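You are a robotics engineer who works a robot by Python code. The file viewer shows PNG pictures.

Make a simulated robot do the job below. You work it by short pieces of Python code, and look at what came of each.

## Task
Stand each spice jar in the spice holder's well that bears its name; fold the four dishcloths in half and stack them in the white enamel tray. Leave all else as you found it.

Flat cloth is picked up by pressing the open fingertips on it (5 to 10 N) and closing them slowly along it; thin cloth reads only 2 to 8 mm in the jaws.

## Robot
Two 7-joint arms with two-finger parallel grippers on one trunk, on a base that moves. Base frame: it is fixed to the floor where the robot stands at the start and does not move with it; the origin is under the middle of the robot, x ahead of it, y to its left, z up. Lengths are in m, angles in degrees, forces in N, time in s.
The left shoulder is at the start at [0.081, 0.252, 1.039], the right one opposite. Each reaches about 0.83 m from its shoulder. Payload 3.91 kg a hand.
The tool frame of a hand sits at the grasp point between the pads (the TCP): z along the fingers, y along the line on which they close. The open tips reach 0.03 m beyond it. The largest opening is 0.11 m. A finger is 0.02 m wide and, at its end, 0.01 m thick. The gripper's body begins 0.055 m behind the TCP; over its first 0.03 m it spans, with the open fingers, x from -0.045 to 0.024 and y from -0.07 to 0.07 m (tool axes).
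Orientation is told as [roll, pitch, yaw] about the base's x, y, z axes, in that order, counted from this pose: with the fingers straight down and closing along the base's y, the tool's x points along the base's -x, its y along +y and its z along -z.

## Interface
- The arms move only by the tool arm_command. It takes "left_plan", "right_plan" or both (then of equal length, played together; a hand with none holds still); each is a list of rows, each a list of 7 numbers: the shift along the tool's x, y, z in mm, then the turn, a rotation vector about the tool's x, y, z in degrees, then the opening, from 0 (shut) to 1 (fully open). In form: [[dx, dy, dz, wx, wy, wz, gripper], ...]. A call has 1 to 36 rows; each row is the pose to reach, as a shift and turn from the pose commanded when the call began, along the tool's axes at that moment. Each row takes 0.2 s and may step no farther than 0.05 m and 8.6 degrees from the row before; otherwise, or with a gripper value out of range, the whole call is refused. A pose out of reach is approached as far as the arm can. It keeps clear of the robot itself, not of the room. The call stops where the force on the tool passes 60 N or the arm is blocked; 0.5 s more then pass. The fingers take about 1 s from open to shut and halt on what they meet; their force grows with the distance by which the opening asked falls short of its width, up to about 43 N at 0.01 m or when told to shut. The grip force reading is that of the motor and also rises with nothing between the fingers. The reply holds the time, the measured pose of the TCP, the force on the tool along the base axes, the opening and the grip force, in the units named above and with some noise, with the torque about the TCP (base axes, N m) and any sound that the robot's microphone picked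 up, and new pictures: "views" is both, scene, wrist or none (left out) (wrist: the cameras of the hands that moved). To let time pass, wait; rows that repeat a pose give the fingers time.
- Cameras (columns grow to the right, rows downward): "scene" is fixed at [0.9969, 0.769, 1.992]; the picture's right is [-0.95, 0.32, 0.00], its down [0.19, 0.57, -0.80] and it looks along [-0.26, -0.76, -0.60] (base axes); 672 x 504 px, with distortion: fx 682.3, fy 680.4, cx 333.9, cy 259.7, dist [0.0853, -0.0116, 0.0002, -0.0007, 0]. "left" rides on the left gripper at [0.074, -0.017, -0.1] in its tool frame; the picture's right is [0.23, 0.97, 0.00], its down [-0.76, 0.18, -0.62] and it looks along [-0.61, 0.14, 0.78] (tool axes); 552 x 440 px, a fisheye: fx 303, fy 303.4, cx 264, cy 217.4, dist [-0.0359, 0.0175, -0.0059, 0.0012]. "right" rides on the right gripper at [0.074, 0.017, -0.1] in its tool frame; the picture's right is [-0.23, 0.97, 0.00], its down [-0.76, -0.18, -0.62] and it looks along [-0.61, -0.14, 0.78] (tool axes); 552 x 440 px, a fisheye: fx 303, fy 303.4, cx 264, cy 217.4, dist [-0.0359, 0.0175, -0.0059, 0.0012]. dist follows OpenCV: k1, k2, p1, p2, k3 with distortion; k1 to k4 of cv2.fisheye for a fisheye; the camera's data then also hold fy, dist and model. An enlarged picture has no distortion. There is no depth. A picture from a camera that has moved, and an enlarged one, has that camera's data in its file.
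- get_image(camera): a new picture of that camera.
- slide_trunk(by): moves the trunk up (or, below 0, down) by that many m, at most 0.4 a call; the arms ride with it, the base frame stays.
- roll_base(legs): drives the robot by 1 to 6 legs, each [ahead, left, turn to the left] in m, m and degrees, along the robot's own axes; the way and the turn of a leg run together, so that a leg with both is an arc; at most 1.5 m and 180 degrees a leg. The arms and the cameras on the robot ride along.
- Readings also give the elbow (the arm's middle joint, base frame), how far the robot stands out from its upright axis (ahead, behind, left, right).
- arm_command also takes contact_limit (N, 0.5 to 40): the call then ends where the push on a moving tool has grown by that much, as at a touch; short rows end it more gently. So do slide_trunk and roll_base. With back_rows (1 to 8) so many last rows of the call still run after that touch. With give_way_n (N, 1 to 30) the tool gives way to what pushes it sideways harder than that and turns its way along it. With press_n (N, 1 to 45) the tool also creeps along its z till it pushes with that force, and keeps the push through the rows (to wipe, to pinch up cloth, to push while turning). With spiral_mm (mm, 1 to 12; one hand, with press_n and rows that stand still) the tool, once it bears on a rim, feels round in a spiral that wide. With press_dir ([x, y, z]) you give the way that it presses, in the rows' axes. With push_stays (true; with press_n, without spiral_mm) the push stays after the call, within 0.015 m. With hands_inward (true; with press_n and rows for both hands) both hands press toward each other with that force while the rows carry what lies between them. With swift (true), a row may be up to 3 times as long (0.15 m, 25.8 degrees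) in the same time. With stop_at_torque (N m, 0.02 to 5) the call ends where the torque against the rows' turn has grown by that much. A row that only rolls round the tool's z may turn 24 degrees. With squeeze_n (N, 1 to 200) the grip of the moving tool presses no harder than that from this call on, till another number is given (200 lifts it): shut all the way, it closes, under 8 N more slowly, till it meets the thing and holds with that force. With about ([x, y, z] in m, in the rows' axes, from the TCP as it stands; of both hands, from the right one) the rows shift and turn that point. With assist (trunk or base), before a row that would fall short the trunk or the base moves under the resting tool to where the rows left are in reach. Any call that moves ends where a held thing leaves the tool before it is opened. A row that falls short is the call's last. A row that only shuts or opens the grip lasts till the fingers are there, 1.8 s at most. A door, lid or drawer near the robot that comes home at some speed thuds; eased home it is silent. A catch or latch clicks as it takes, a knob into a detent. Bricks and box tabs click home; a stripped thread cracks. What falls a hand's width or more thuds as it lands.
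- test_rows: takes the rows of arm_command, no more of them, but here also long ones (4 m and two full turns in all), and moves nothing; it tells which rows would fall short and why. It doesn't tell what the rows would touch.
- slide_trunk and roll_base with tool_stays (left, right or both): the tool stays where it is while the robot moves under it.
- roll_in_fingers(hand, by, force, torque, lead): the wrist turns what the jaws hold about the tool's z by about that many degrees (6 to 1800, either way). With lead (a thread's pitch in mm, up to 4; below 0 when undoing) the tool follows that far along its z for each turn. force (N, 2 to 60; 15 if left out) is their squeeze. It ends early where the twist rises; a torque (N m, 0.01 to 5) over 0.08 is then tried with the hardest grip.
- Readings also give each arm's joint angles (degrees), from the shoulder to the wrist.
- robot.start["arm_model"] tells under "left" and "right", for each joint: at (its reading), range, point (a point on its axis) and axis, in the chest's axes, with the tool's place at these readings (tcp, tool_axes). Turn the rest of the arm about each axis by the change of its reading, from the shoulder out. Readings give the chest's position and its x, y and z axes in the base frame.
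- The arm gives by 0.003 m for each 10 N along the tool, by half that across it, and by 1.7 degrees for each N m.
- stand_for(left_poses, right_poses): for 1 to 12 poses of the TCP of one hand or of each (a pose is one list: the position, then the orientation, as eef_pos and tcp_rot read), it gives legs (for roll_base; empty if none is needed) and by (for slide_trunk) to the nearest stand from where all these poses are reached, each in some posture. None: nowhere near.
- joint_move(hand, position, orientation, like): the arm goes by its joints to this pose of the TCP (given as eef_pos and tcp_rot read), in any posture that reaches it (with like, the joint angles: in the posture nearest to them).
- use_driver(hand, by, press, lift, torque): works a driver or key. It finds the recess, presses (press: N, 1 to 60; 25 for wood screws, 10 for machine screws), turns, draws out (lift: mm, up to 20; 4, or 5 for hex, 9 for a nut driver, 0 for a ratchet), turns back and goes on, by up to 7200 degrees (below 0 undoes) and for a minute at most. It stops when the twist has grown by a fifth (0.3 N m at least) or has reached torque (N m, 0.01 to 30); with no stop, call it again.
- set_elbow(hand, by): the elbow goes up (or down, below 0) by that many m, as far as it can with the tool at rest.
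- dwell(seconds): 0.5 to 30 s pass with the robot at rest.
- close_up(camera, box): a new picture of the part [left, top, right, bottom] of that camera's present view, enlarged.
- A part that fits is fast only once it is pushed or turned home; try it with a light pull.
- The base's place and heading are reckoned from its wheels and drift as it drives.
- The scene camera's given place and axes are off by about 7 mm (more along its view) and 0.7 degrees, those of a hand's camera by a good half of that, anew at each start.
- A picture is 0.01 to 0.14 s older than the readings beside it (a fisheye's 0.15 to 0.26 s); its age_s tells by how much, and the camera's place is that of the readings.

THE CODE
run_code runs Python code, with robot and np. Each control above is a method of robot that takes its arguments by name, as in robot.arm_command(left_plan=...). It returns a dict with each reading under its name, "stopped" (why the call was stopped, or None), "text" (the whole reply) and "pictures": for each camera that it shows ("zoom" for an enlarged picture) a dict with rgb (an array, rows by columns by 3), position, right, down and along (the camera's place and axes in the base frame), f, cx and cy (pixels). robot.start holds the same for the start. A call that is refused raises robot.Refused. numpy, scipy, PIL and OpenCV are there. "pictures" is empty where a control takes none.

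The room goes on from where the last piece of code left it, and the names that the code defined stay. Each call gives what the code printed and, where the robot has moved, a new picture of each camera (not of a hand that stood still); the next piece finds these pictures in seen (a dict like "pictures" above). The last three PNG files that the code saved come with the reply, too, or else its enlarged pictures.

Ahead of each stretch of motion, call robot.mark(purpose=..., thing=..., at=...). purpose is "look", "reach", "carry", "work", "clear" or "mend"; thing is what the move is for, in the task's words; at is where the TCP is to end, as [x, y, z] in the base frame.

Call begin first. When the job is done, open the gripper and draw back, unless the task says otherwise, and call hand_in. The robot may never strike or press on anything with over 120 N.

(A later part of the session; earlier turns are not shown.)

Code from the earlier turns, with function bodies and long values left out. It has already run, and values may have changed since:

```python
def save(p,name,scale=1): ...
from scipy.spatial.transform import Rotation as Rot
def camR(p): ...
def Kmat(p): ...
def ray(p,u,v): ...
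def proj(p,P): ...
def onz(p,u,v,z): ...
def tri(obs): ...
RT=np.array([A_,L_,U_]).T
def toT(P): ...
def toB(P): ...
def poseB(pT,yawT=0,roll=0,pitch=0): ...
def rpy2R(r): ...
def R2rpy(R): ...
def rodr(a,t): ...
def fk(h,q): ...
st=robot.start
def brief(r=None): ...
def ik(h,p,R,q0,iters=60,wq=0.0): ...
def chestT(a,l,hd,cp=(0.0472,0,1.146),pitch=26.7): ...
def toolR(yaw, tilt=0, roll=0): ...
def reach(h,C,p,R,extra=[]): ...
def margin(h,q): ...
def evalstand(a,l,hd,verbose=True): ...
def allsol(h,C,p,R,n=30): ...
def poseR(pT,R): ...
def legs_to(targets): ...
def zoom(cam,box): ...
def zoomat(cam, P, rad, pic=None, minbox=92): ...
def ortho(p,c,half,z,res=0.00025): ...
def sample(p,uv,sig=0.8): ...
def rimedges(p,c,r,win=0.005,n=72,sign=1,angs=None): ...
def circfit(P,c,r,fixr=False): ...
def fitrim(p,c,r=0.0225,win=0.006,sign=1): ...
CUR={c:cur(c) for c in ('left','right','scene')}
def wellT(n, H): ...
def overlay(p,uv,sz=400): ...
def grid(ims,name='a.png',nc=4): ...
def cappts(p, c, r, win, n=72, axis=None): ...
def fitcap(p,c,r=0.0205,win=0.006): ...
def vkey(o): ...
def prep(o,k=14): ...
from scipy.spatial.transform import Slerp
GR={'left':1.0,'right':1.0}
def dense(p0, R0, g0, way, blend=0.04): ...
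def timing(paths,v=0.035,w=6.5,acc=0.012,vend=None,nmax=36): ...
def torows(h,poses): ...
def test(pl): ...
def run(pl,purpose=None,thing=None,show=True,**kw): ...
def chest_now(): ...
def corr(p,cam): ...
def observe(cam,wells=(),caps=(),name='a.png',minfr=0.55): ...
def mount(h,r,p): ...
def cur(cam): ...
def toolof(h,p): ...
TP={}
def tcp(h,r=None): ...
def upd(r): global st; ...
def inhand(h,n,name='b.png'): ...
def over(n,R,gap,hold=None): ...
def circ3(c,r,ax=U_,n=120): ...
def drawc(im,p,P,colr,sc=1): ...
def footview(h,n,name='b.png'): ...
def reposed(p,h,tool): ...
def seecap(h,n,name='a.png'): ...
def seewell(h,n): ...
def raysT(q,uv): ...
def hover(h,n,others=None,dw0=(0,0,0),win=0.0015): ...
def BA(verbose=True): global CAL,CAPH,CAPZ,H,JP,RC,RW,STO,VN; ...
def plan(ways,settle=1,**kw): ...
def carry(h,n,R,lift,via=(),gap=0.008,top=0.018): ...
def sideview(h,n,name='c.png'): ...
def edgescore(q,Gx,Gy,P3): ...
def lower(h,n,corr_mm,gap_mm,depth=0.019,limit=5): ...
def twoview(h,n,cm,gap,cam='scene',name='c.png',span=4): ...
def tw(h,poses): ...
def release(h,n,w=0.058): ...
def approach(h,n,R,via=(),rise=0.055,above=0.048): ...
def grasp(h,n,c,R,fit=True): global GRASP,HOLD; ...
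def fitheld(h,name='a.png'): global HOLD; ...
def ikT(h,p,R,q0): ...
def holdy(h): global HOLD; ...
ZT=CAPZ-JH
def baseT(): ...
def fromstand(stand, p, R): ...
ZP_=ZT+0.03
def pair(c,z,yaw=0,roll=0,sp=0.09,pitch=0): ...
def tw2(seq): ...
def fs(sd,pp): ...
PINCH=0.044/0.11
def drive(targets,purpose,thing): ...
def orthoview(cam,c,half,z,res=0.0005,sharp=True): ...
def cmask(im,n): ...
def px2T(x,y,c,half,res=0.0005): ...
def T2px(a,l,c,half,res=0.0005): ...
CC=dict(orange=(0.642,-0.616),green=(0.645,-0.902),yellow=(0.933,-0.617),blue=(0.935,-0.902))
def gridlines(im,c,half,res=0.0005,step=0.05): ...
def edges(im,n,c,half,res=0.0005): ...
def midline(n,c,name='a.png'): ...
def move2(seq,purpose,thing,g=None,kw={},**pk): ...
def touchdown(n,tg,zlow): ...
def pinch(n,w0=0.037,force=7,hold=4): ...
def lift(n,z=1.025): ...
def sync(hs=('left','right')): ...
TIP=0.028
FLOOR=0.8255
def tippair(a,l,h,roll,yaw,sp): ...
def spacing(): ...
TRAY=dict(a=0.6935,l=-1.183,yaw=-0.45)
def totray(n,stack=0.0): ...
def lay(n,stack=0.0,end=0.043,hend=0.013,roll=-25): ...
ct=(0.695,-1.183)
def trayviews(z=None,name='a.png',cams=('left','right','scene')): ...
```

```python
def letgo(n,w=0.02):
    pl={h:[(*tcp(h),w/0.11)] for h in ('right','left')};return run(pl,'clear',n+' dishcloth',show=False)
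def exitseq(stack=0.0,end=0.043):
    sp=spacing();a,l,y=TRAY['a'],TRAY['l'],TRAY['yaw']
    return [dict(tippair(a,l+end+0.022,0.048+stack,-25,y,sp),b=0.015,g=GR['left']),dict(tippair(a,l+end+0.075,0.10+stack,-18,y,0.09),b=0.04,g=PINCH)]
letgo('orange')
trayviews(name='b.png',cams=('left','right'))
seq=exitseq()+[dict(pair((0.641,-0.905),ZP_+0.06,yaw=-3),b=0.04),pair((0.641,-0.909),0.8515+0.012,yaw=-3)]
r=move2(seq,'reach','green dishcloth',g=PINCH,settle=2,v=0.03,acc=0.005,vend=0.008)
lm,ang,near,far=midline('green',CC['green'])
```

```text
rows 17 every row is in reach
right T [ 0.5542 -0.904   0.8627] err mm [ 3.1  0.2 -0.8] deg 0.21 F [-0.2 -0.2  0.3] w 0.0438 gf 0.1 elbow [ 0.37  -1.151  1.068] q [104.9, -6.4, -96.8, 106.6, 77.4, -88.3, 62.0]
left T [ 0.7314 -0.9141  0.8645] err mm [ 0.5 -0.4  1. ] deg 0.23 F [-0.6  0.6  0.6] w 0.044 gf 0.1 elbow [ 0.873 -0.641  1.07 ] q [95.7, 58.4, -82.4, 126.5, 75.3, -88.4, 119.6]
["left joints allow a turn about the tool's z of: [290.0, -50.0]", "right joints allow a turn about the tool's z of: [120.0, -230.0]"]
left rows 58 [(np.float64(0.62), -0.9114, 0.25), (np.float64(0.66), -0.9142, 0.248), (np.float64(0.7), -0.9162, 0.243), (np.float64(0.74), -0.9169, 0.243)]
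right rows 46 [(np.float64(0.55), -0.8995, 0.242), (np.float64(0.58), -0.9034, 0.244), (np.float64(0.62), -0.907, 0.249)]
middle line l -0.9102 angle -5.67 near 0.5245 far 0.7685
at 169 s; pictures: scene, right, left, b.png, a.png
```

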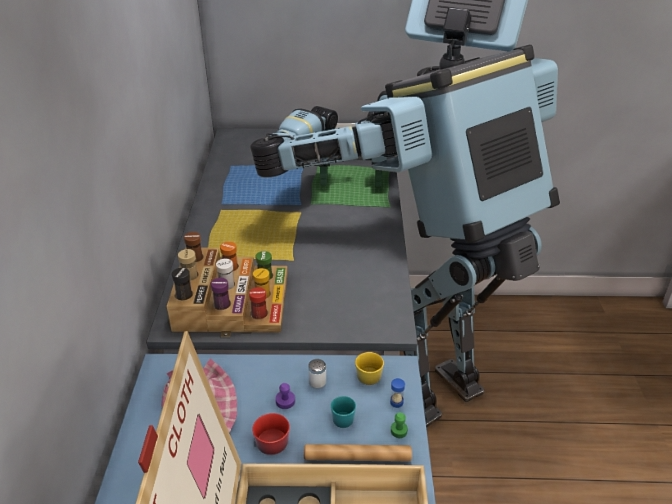

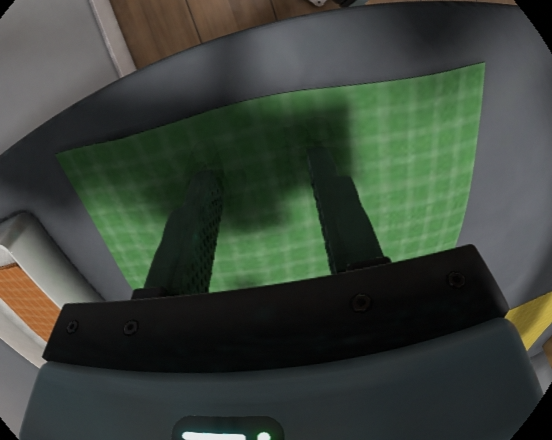

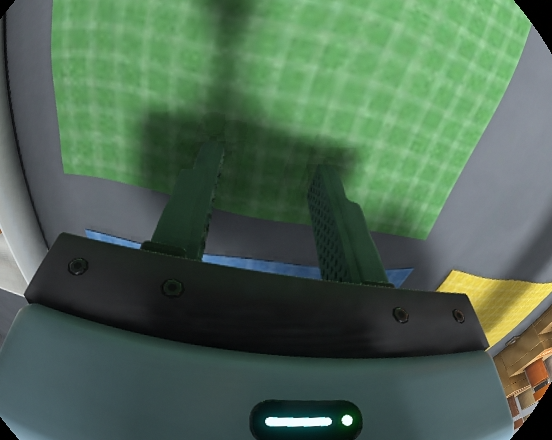

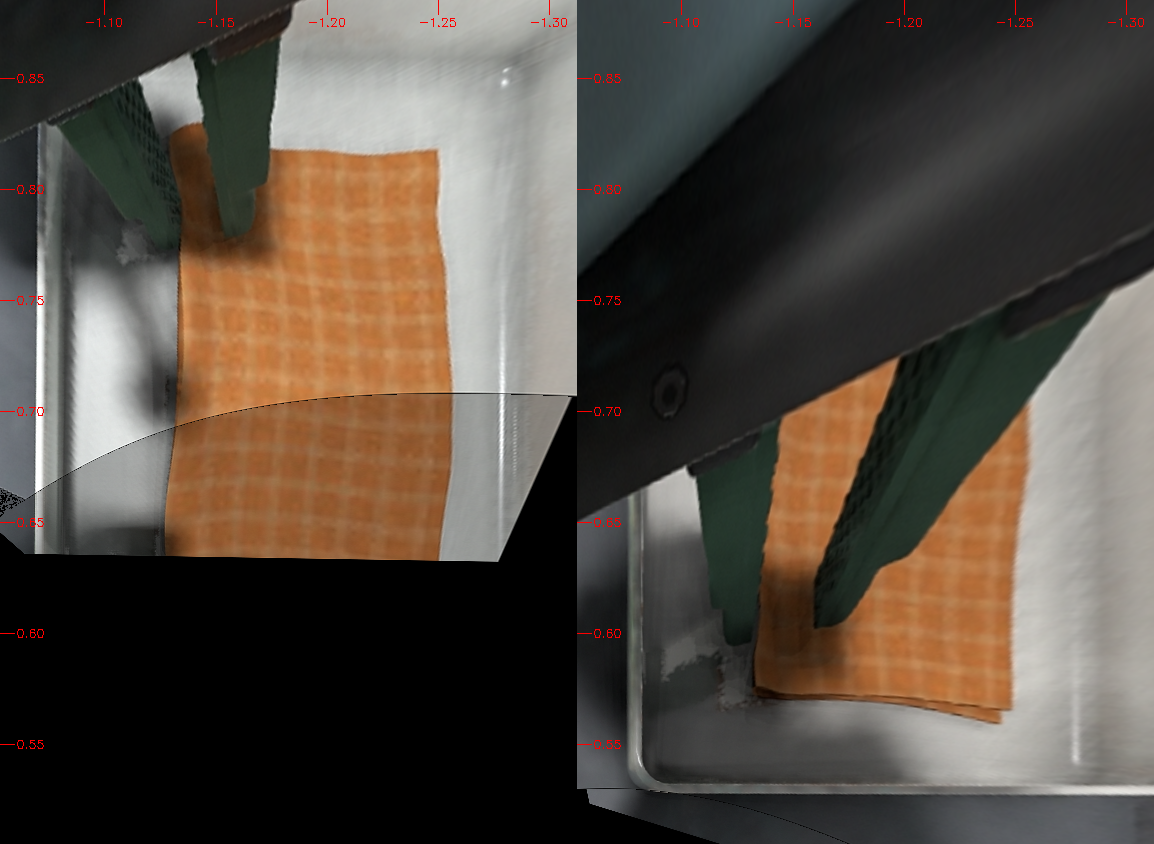

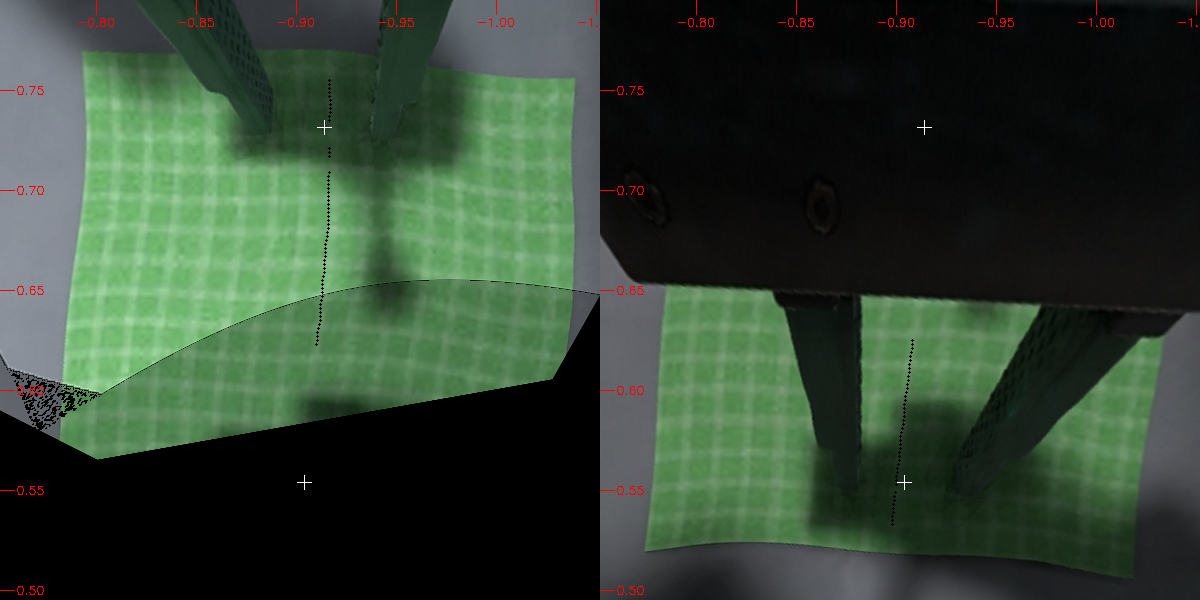

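```python
def touchdown(n,tg,zlow):
    pl={}
    for h in ('right','left'):
        P,R=tcp(h);T_=tg[h][0];zs=P[2]+(zlow-P[2])*np.array([0.15,0.4,0.7,1.0])
        pl[h]=[(np.r_[T_[:2],z],tg[h][1],PINCH) for z in zs]
    return run(pl,'reach',n+' dishcloth',contact_limit=3)
tg=pair((0.643,-0.9092),0,yaw=-4.7)
r=touchdown('green',tg,0.8505)
print(st['left_gripper_width'],st['right_gripper_width'])
```

```text
right T [ 0.5527 -0.9014  0.8525] err mm [-0.6  0.4  2. ] deg 0.21 F [-1.  -0.2 -0.1] w 0.0438 gf 0.0 elbow [ 0.372 -1.15   1.064] q [103.7, -6.5, -97.9, 106.6, 75.8, -87.6, 64.0]
left T [ 0.7329 -0.9158  0.8512] err mm [0.2 0.8 0.7] deg 0.27 F [-0.6 -0.1  0.8] w 0.044 gf 0.0 elbow [ 0.872 -0.646  1.068] q [94.4, 57.7, -83.0, 125.2, 73.6, -87.2, 117.7]
STOPPED stopped in row 4 (left hand): the force on the tool changed by as much as was asked; the commanded pose now lies on the row's line, as far along as the tool got
["left joints allow a turn about the tool's z of: [290.0, -50.0]", "right joints allow a turn about the tool's z of: [120.0, -230.0]", "stopped in row 4 (left hand): the force on the tool changed by as much as was asked; the commanded pose now lies on the row's line, as far along as the tool got"]
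0.044 0.0438
at 170 s; pictures: scene, right, left
```

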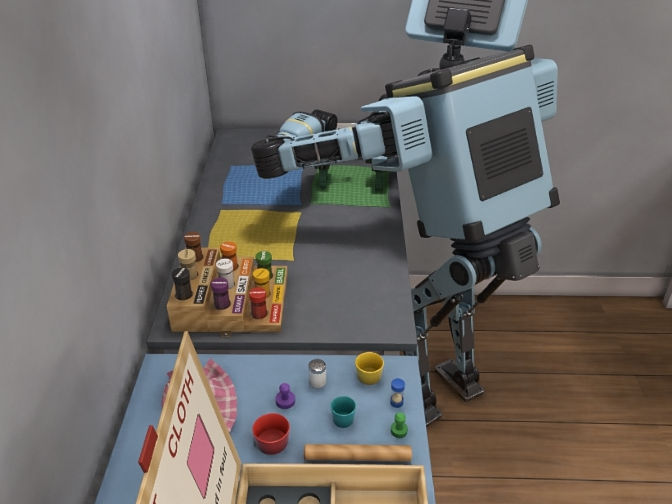

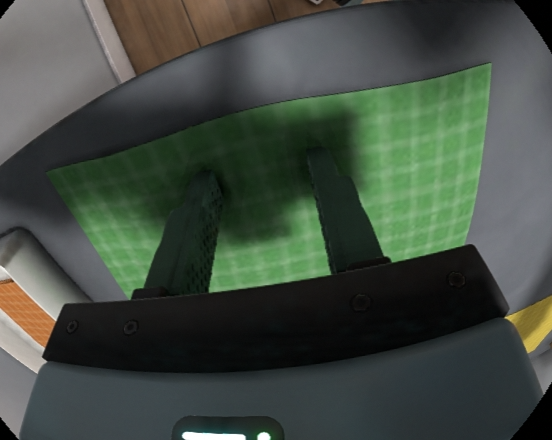

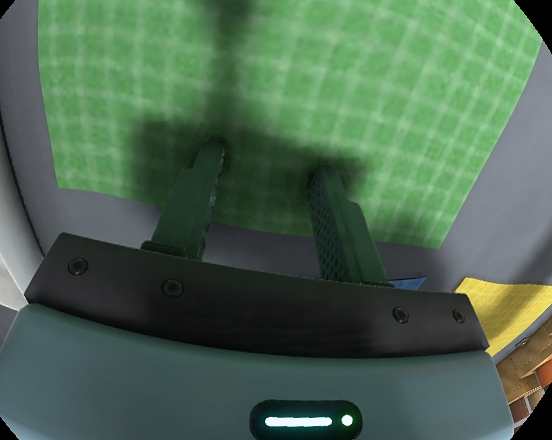

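```python
r=pinch('green',w0=0.038)
c=CC['green'];grid([gridlines(orthoview(cam,c,0.15,ZT+0.001),c,0.15) for cam in ('left','right')],nc=2)
```

```text
left [ 0.7322 -0.9144  0.851 ] F [ 0.9 -0.2  7.1] w 0.0022 gf 43.1
right [ 0.5525 -0.9019  0.8513] F [-0.5 -0.3  8.3] w 0.0024 gf 18.3
None []
at 179 s; pictures: scene, right, left, a.png
```

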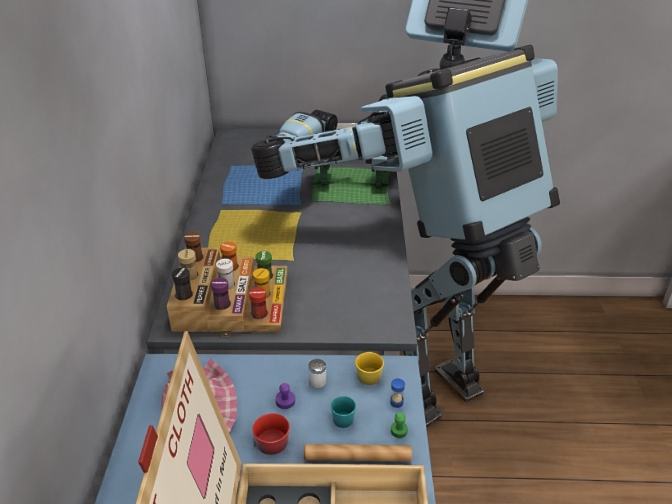

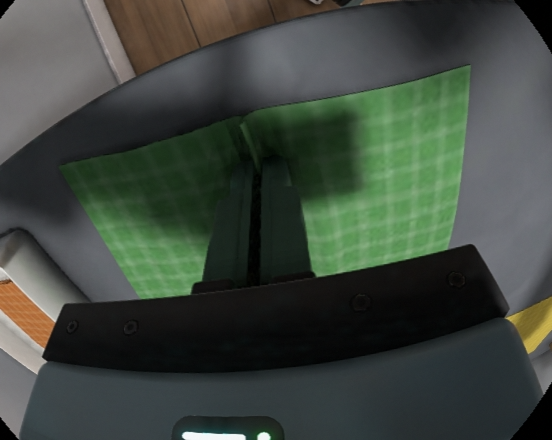

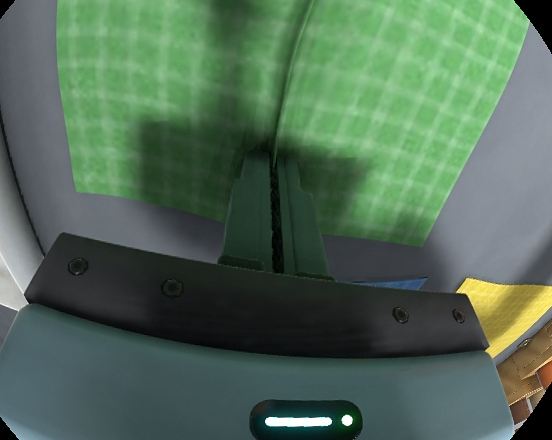

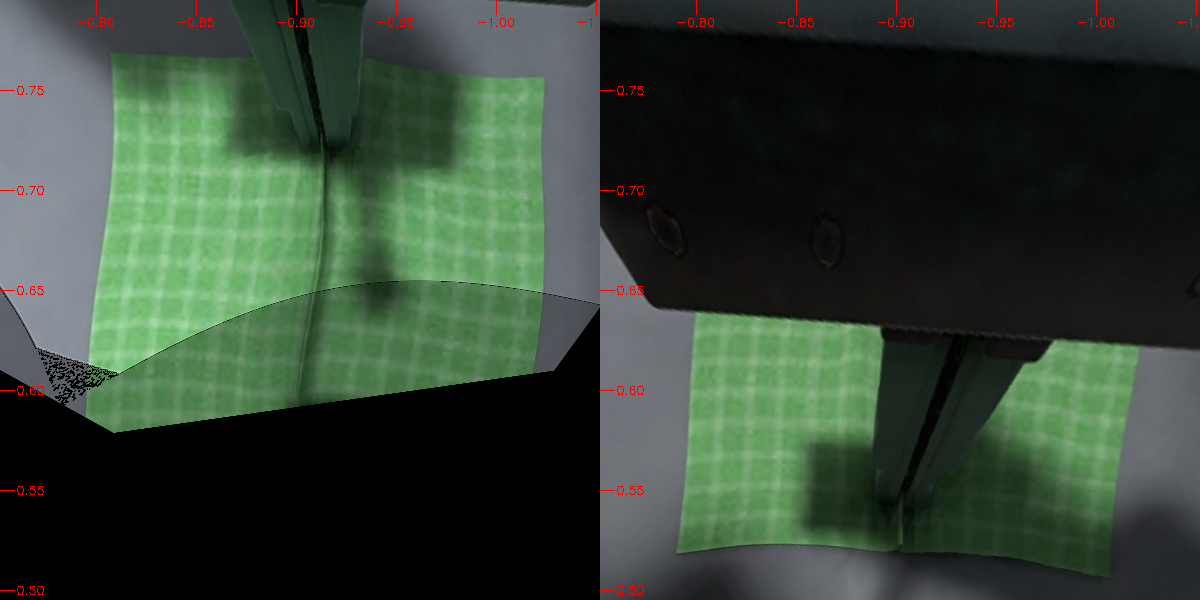

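```python
def lifttotray(n,stack):
    sp=spacing()-0.0008;a,l,y=TRAY['a'],TRAY['l'],TRAY['yaw']
    up={h:(np.r_[tcp(h)[0][:2],1.03],tcp(h)[1]) for h in ('left','right')};up['b']=0.045
    seq=[up,dict(tippair(a,l+0.035,0.172,-15,y,sp),b=0.07),dict(tippair(a,l-0.076,0.140+stack,-25,y,sp),b=0.02),tippair(a,l-0.078,0.122+stack,-25,y,sp)]
    return move2(seq,'carry',n+' dishcloth',g=0.0,v=0.024,acc=0.006,vend=0.003,settle=1)
TRAY['l']=-1.181
r=lifttotray('green',0.003)
trayviews(z=FLOOR+0.012,cams=('left','right'))
```

```text
rows 28 every row is in reach
right T [ 0.6027 -1.2459  0.9727] err mm [-1.6  0.5 -3.2] deg 0.45 F [ 0.3 -0.1 -0.4] w 0.0023 gf 17.5 elbow [ 0.3   -1.216  1.174] q [123.3, 9.9, -99.1, 80.5, 74.0, -90.1, 16.8]
left T [ 0.7842 -1.248   0.9714] err mm [ 1.3 -0.1 -4.5] deg 0.22 F [0.  0.5 1.1] w 0.0022 gf 43.1 elbow [ 0.789 -0.862  1.103] q [108.8, 17.5, -73.7, 61.2, 74.2, -74.0, 96.4]
["left joints allow a turn about the tool's z of: [270.0, -80.0]", "right joints allow a turn about the tool's z of: [160.0, -190.0]"]
at 186 s; pictures: scene, right, left, a.png
```

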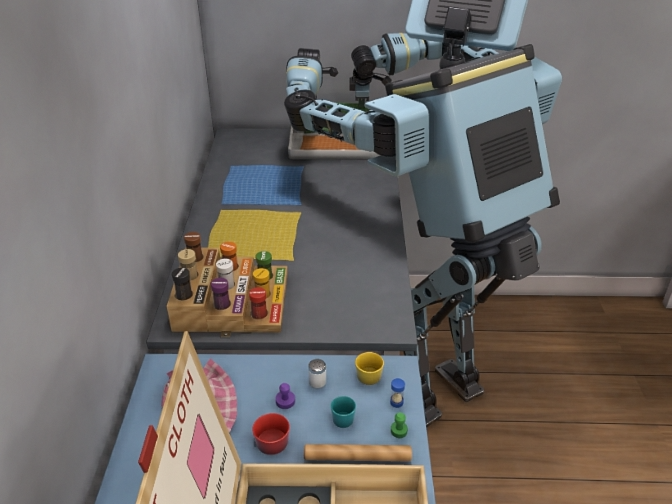

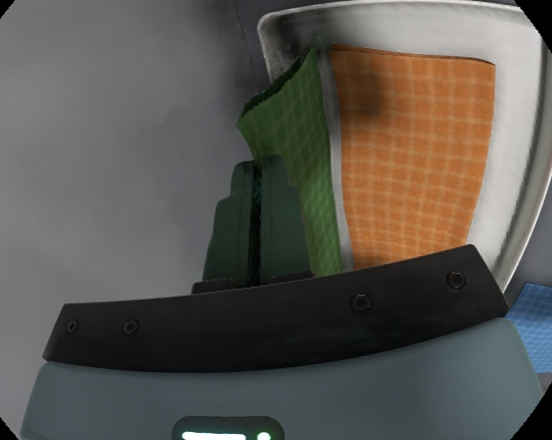

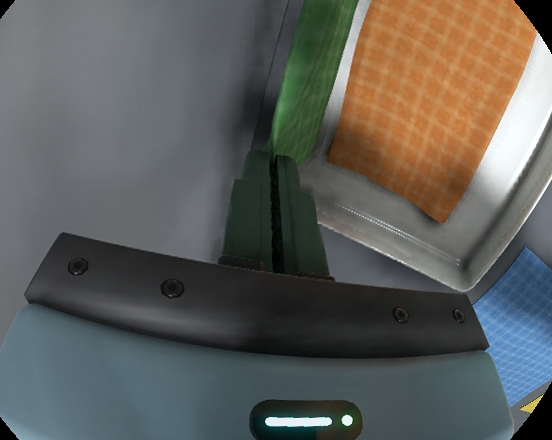

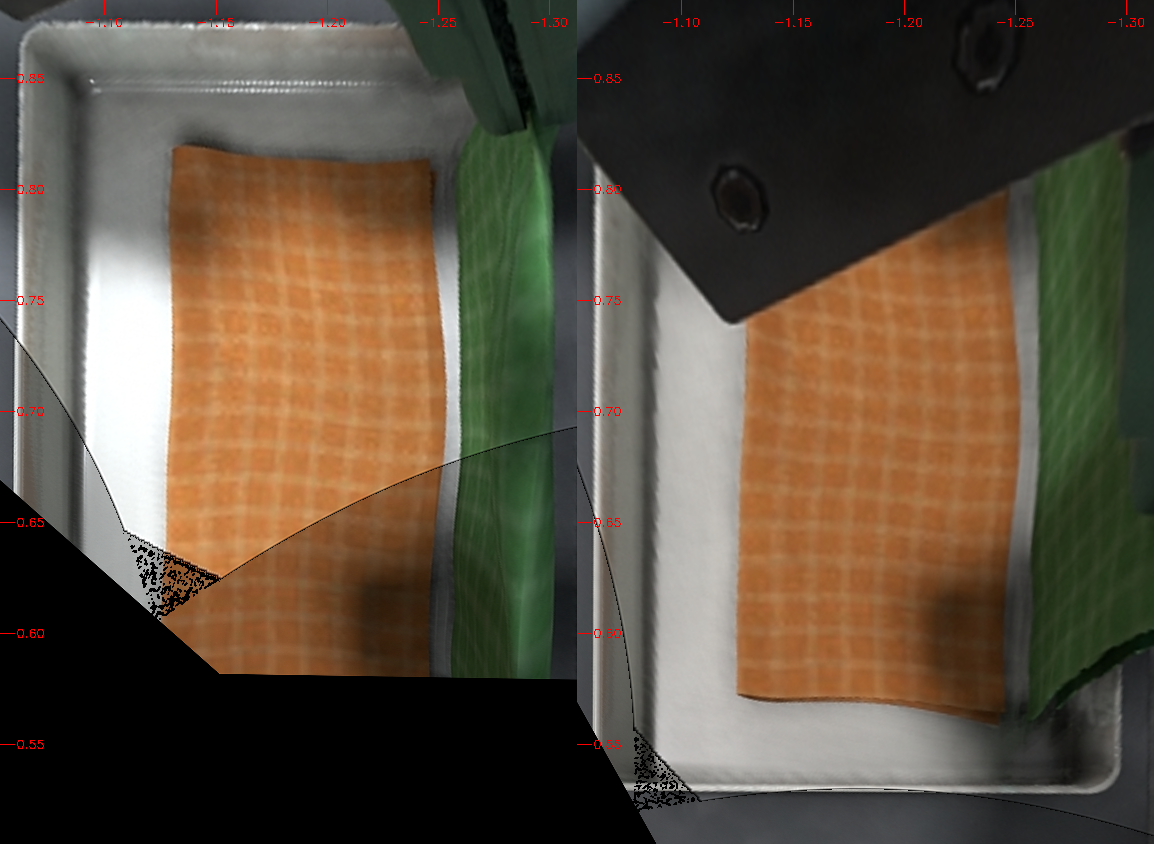

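```python
r=lay('green',stack=0.005)
trayviews(z=FLOOR+0.008,cams=('left','right'))
```

```text
rows 17 every row is in reach
right T [ 0.6022 -1.1269  0.8678] err mm [-0.7 -1.5 -1.1] deg 0.18 F [ 0.4 -0.7  0.1] w 0.0023 gf 18.7 elbow [ 0.34  -1.19   1.117] q [114.0, 1.4, -104.4, 89.9, 67.2, -90.3, 36.9]
left T [ 0.7843 -1.1279  0.8684] err mm [-0.1 -1.  -0.5] deg 0.31 F [-1.2  0.2 -1. ] w 0.0022 gf 42.6 elbow [ 0.85  -0.744  1.047] q [95.2, 39.1, -76.4, 93.2, 66.2, -66.5, 108.1]
["left joints allow a turn about the tool's z of: [280.0, -70.0]", "right joints allow a turn about the tool's z of: [150.0, -210.0]"]
at 189 s; pictures: scene, right, left, a.png
```

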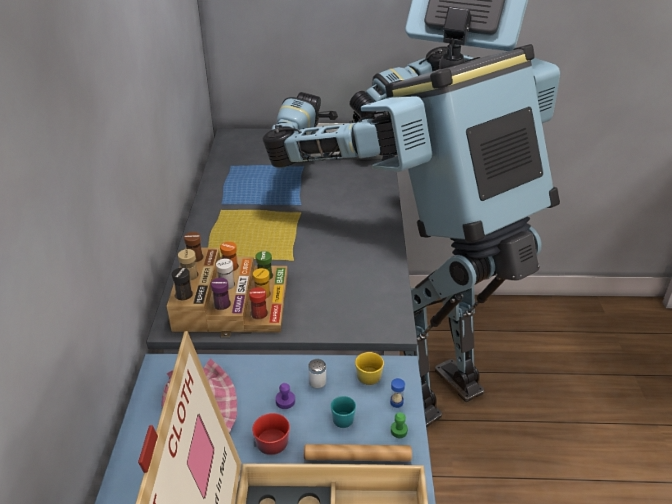

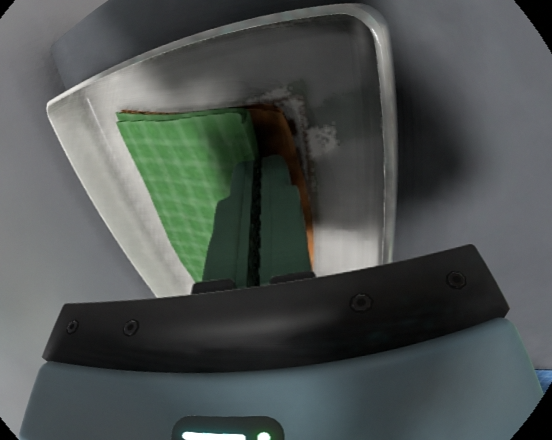

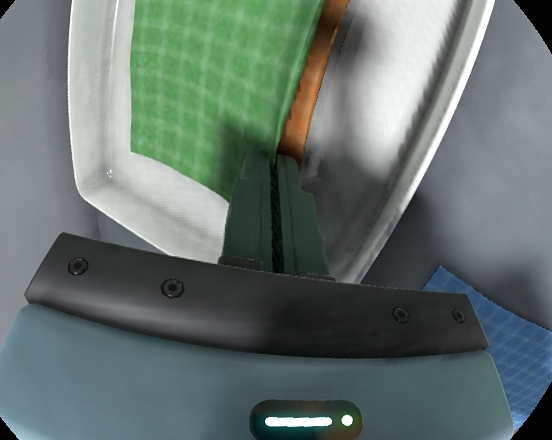

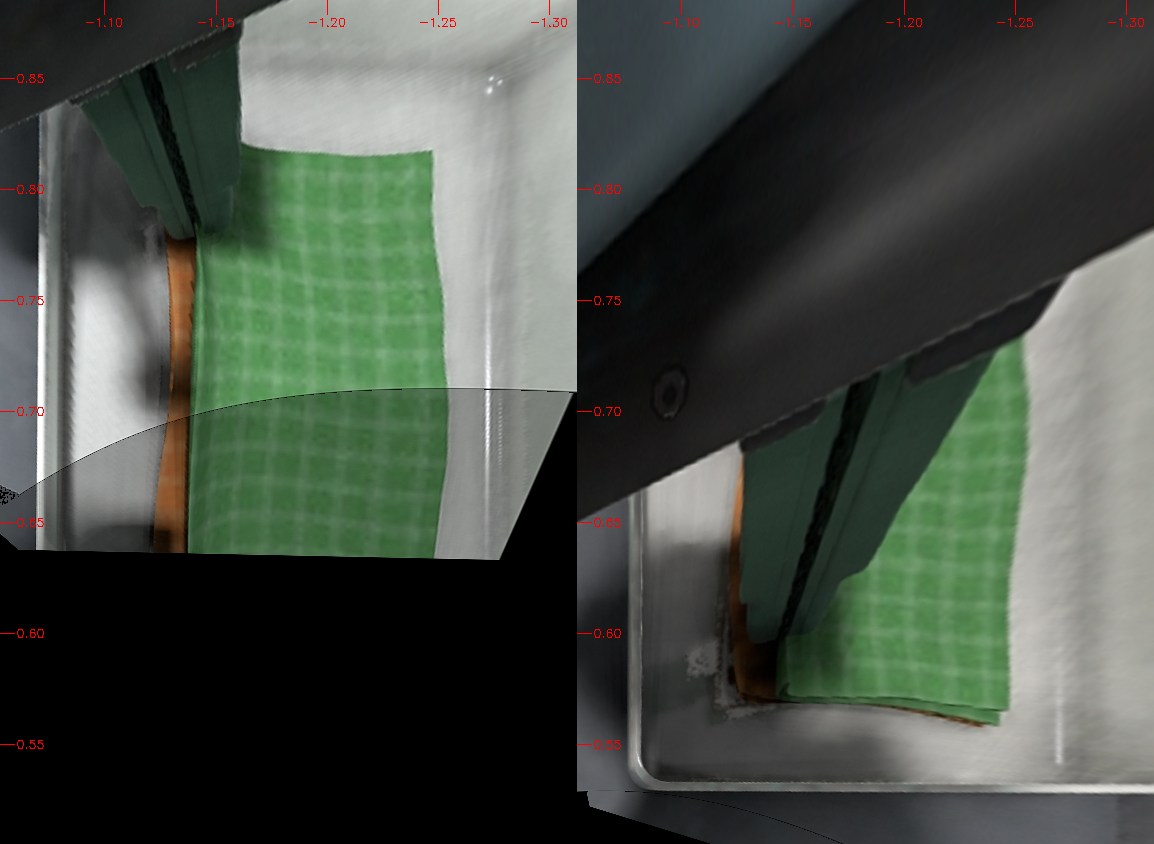

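```python
letgo('green')
stB=(0.36,-0.808,-28)
rd=fs(stB,pair((0.933,-0.910),0.96,yaw=0))
ex=exitseq(0.005)[0]
r=move2([dict(ex,b=0.03),rd],'reach','blue dishcloth',g=PINCH,settle=0,v=0.03,acc=0.005)
trayviews(z=FLOOR+0.008,name='b.png',cams=('left','right'))
r=drive([stB],'reach','blue dishcloth')
lm,ang,near,far=midline('blue',(0.935,-0.91))
```

```text
rows 13 every row is in reach
right T [ 0.686  -1.0403  0.9598] err mm [ 0.1  1.6 -0.2] deg 0.36 F [ 0.  -1.3 -0.8] w 0.0435 gf 0.1 elbow [ 0.398 -1.137  1.13 ] q [113.9, -11.4, -84.6, 67.6, 85.1, -94.7, 51.0]
left T [ 0.8463 -1.1247  0.9626] err mm [ 0.3 -0.5  2.6] deg 0.12 F [ 0.5 -0.   0.3] w 0.0438 gf 0.1 elbow [ 0.827 -0.821  1.123] q [112.3, 27.5, -79.5, 65.3, 83.0, -96.3, 64.8]
["left joints allow a turn about the tool's z of: [230.0, -110.0]", "right joints allow a turn about the tool's z of: [120.0, -220.0]"]
legs [[0.095, -0.0203, 27.2]] stopped None base [  0.358  -0.808 -27.6  ]
left [ 1.0212 -0.9058  0.9605] F [-0.3  0.1  0.7] w 0.0438 elbow [ 0.866 -0.643  1.121]
right [ 0.843  -0.9061  0.9598] F [ 1.  -0.1  0.4] w 0.0435 elbow [ 0.628 -1.121  1.129]
left rows 86 [(np.float64(0.88), -0.9066, 0.248), (np.float64(0.92), -0.908, 0.251), (np.float64(0.96), -0.9094, 0.25), (np.float64(1.0), -0.9081, 0.247), (np.float64(1.04), -0.9047, 0.248)]
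right rows 66 [(np.float64(0.84), -0.9066, 0.245), (np.float64(0.88), -0.9073, 0.248), (np.float64(0.92), -0.9091, 0.252)]
middle line l -0.9075 angle 0.2 near 0.809 far 1.055
at 195 s; pictures: scene, right, left, b.png, a.png
```

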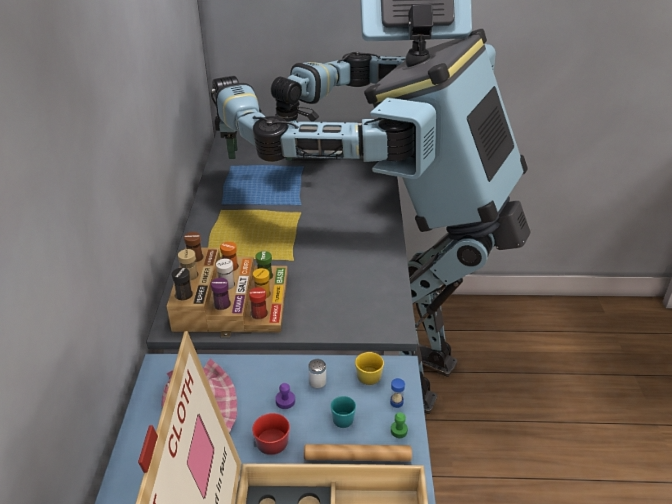

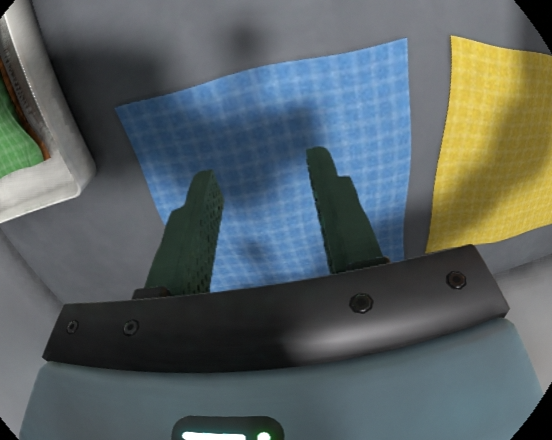

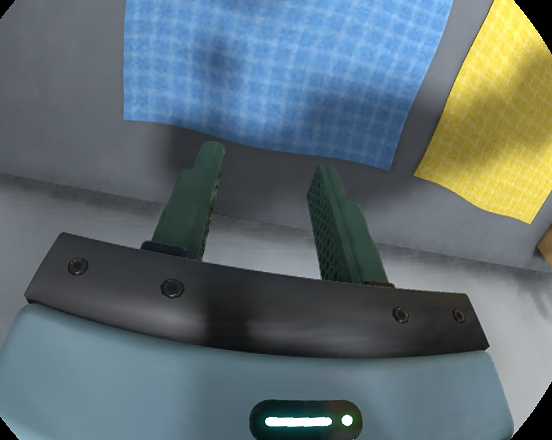

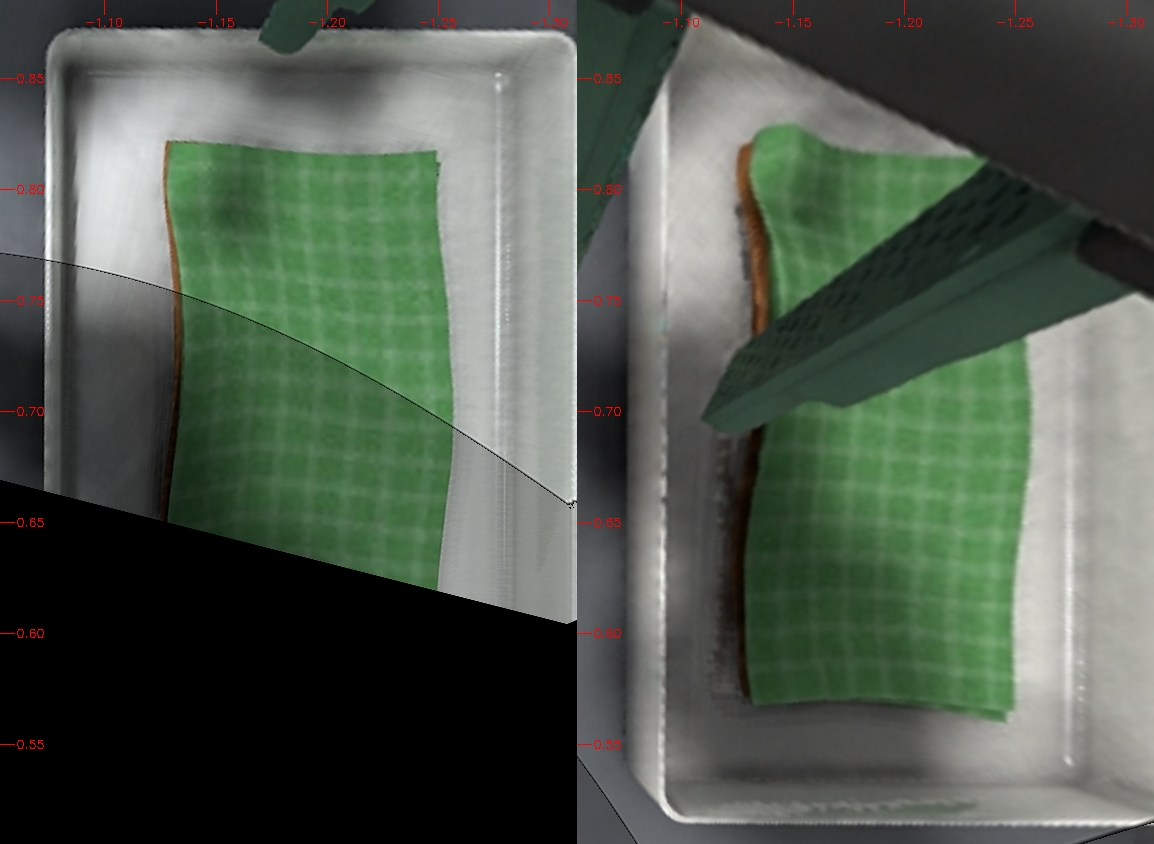

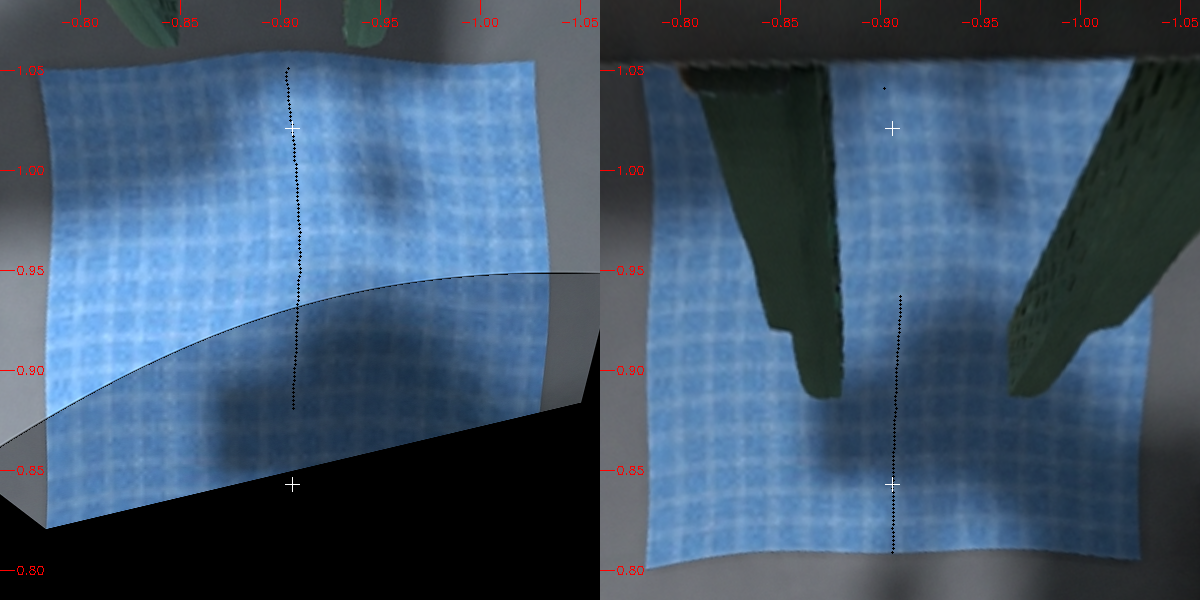

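```python
r=move2([pair(((near+far)/2,lm),0.8515+0.012,yaw=ang)],'reach','blue dishcloth',g=PINCH,settle=1,vend=0.008)
lm2,ang2,near2,far2=midline('blue',(0.935,-0.91))
assert abs(lm2-lm)<0.004 and abs(ang2-ang)<2
tg=pair(((near+far)/2,lm2),0,yaw=(ang+ang2)/2)
r=touchdown('blue',tg,0.8495)
```

```text
rows 7 every row is in reach
right T [ 0.843  -0.9059  0.8637] err mm [1.  1.9 0.2] deg 0.1 F [-0.1 -0.8 -0.3] w 0.0435 gf 0.1 elbow [ 0.623 -1.121  1.075] q [105.1, -11.4, -90.9, 65.4, 79.4, -86.6, 49.5]
left T [ 1.0225 -0.9086  0.8653] err mm [ 0.5 -1.4  1.8] deg 0.17 F [-0.7  0.4  0.8] w 0.0438 gf 0.1 elbow [ 0.859 -0.65   1.076] q [103.3, 26.0, -80.6, 62.2, 77.8, -87.6, 63.2]
["left joints allow a turn about the tool's z of: [230.0, -110.0]", "right joints allow a turn about the tool's z of: [120.0, -220.0]"]
left rows 74 [(np.float64(0.92), -0.9078, 0.253), (np.float64(0.96), -0.909, 0.251), (np.float64(1.0), -0.9078, 0.248), (np.float64(1.04), -0.9043, 0.249)]
right rows 59 [(np.float64(0.84), -0.9045, 0.245), (np.float64(0.88), -0.9052, 0.247), (np.float64(0.92), -0.9066, 0.251)]
middle line l -0.9064 angle -0.4 near 0.809 far 1.0545
right T [ 0.8397 -0.9068  0.8517] err mm [-2.3 -0.6  2.2] deg 0.21 F [-0.7  0.2  1.1] w 0.0435 gf 0.1 elbow [ 0.621 -1.124  1.07 ] q [104.0, -11.4, -91.5, 65.2, 78.5, -85.8, 49.9]
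left T [ 1.0222 -0.9051  0.8524] err mm [0.2 1.5 2.9] deg 0.16 F [-0.1 -0.1  0.1] w 0.0438 gf 0.0 elbow [ 0.855 -0.647  1.066] q [102.0, 26.3, -80.6, 62.3, 77.2, -86.6, 62.6]
STOPPED stopped in row 4 (left hand): the force on the tool changed by as much as was asked; the commanded pose now lies on the row's line, as far along as the tool got
["left joints allow a turn about the tool's z of: [230.0, -110.0]", "right joints allow a turn about the tool's z of: [120.0, -220.0]", "stopped in row 4 (left hand): the force on the tool changed by as much as was asked; the commanded pose now lies on the row's line, as far along as the tool got"]
at 199 s; pictures: scene, right, left, a.png
```

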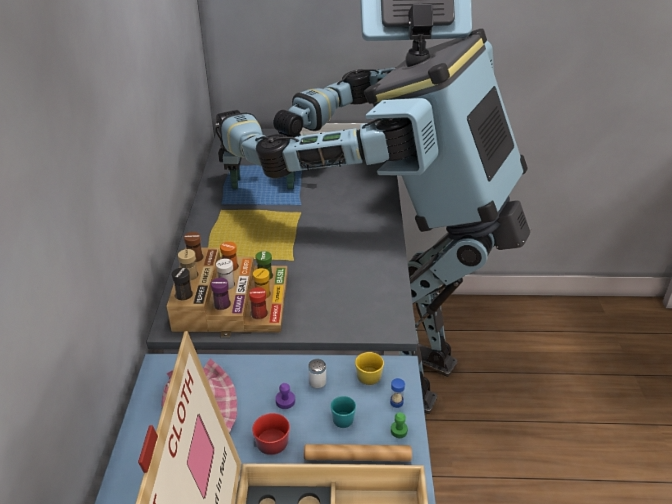

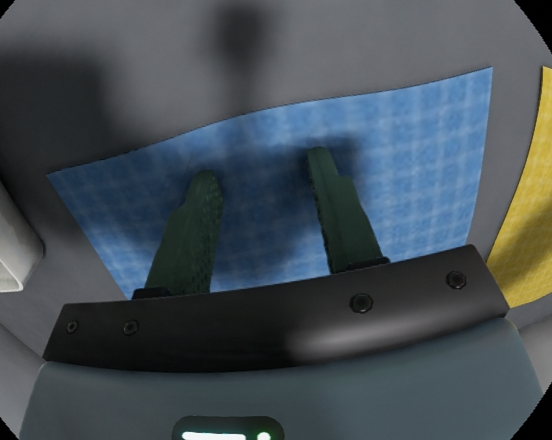

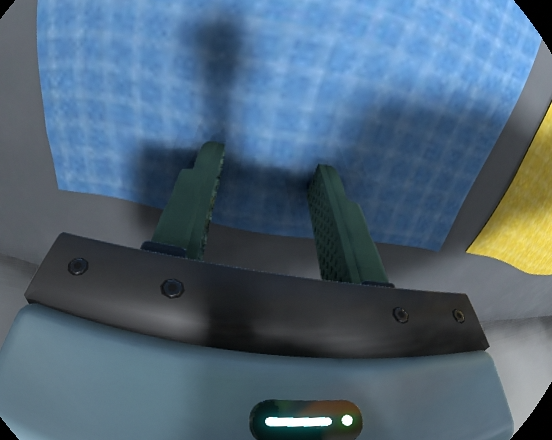

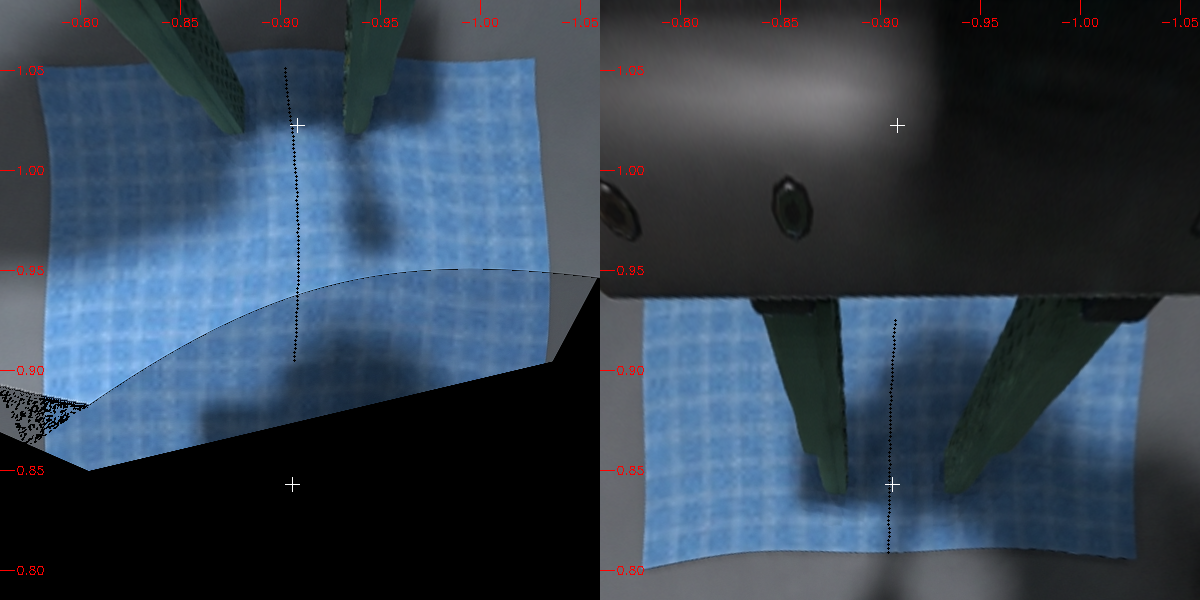

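```python
r=pinch('blue',w0=0.038)
c=(0.935,-0.91);grid([gridlines(orthoview(cam,c,0.15,ZT+0.001),c,0.15) for cam in ('left','right')],nc=2)
```

```text
left [ 1.0222 -0.9055  0.8511] F [0.2 1.3 7.6] w 0.002 gf 41.5
right [ 0.8399 -0.9066  0.8518] F [-0.8 -0.4  5.9] w 0.0014 gf 42.6
None []
at 202 s; pictures: scene, right, left, a.png
```

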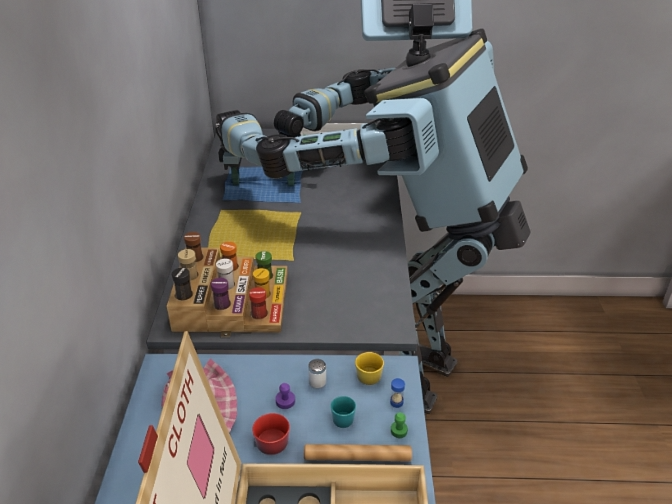

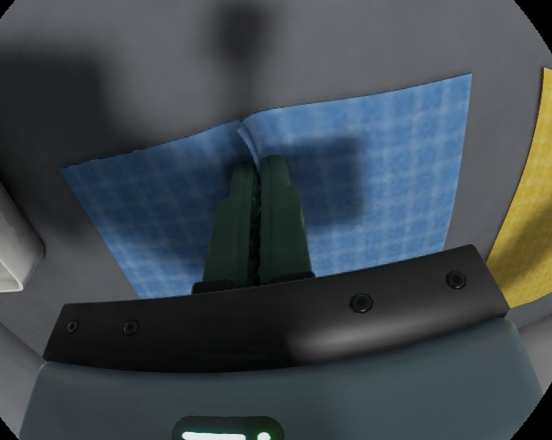

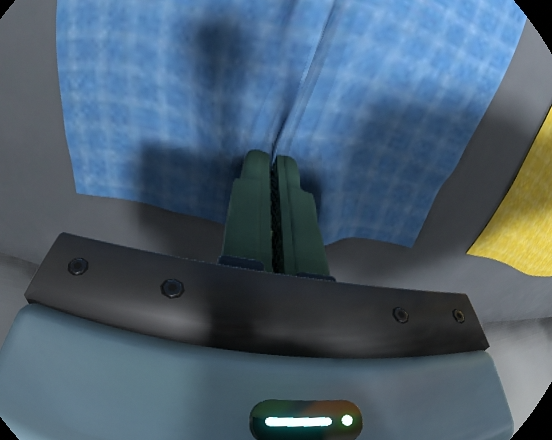

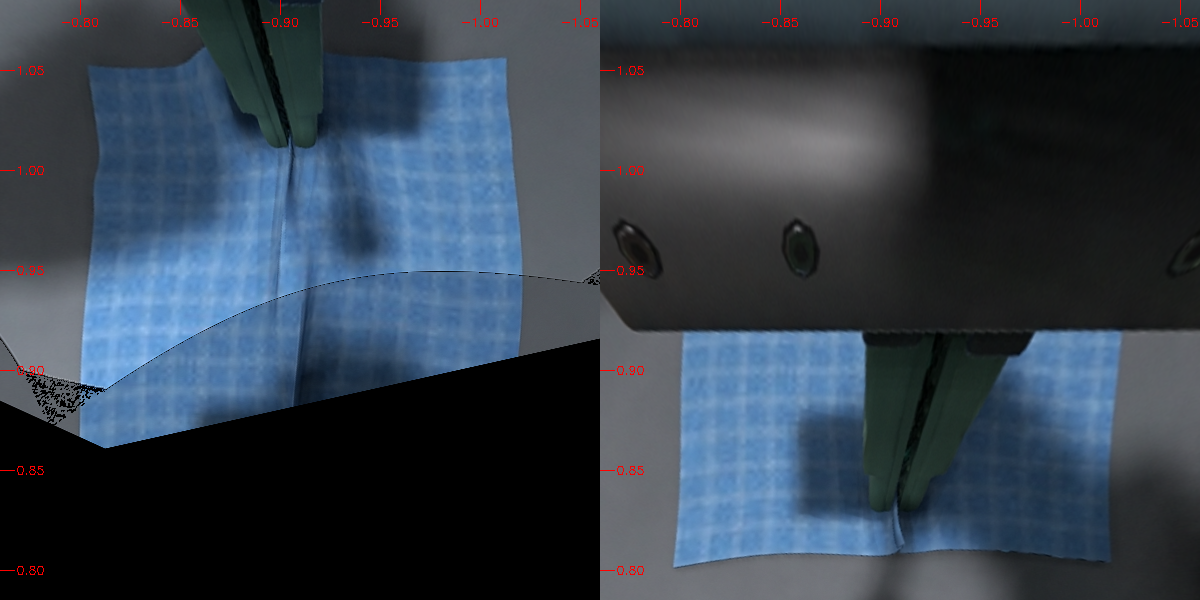

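```python
r=lift('blue',1.037)
save(zoom('scene',[200,120,340,225]),'a.png',1.5)
save(zoom('right',[170,10,370,210]),'b.png',1.2)
```

```text
rows 13 every row is in reach
right T [ 0.8415 -0.9076  1.0326] err mm [ 1.6 -1.1 -4.4] deg 0.15 F [ 1.2 -0.7  0.4] w 0.0014 gf 43.0 elbow [ 0.627 -1.121  1.164] q [119.8, -12.0, -78.6, 66.1, 88.5, -101.1, 51.0]
left T [ 1.0215 -0.9057  1.033 ] err mm [-0.7 -0.2 -4. ] deg 0.19 F [-1.1  0.9  0.1] w 0.002 gf 41.4 elbow [ 0.864 -0.652  1.154] q [117.4, 26.1, -75.2, 63.2, 83.9, -103.9, 63.7]
["left joints allow a turn about the tool's z of: [230.0, -110.0]", "right joints allow a turn about the tool's z of: [120.0, -220.0]"]
at 206 s; pictures: scene, right, left, a.png, b.png
```

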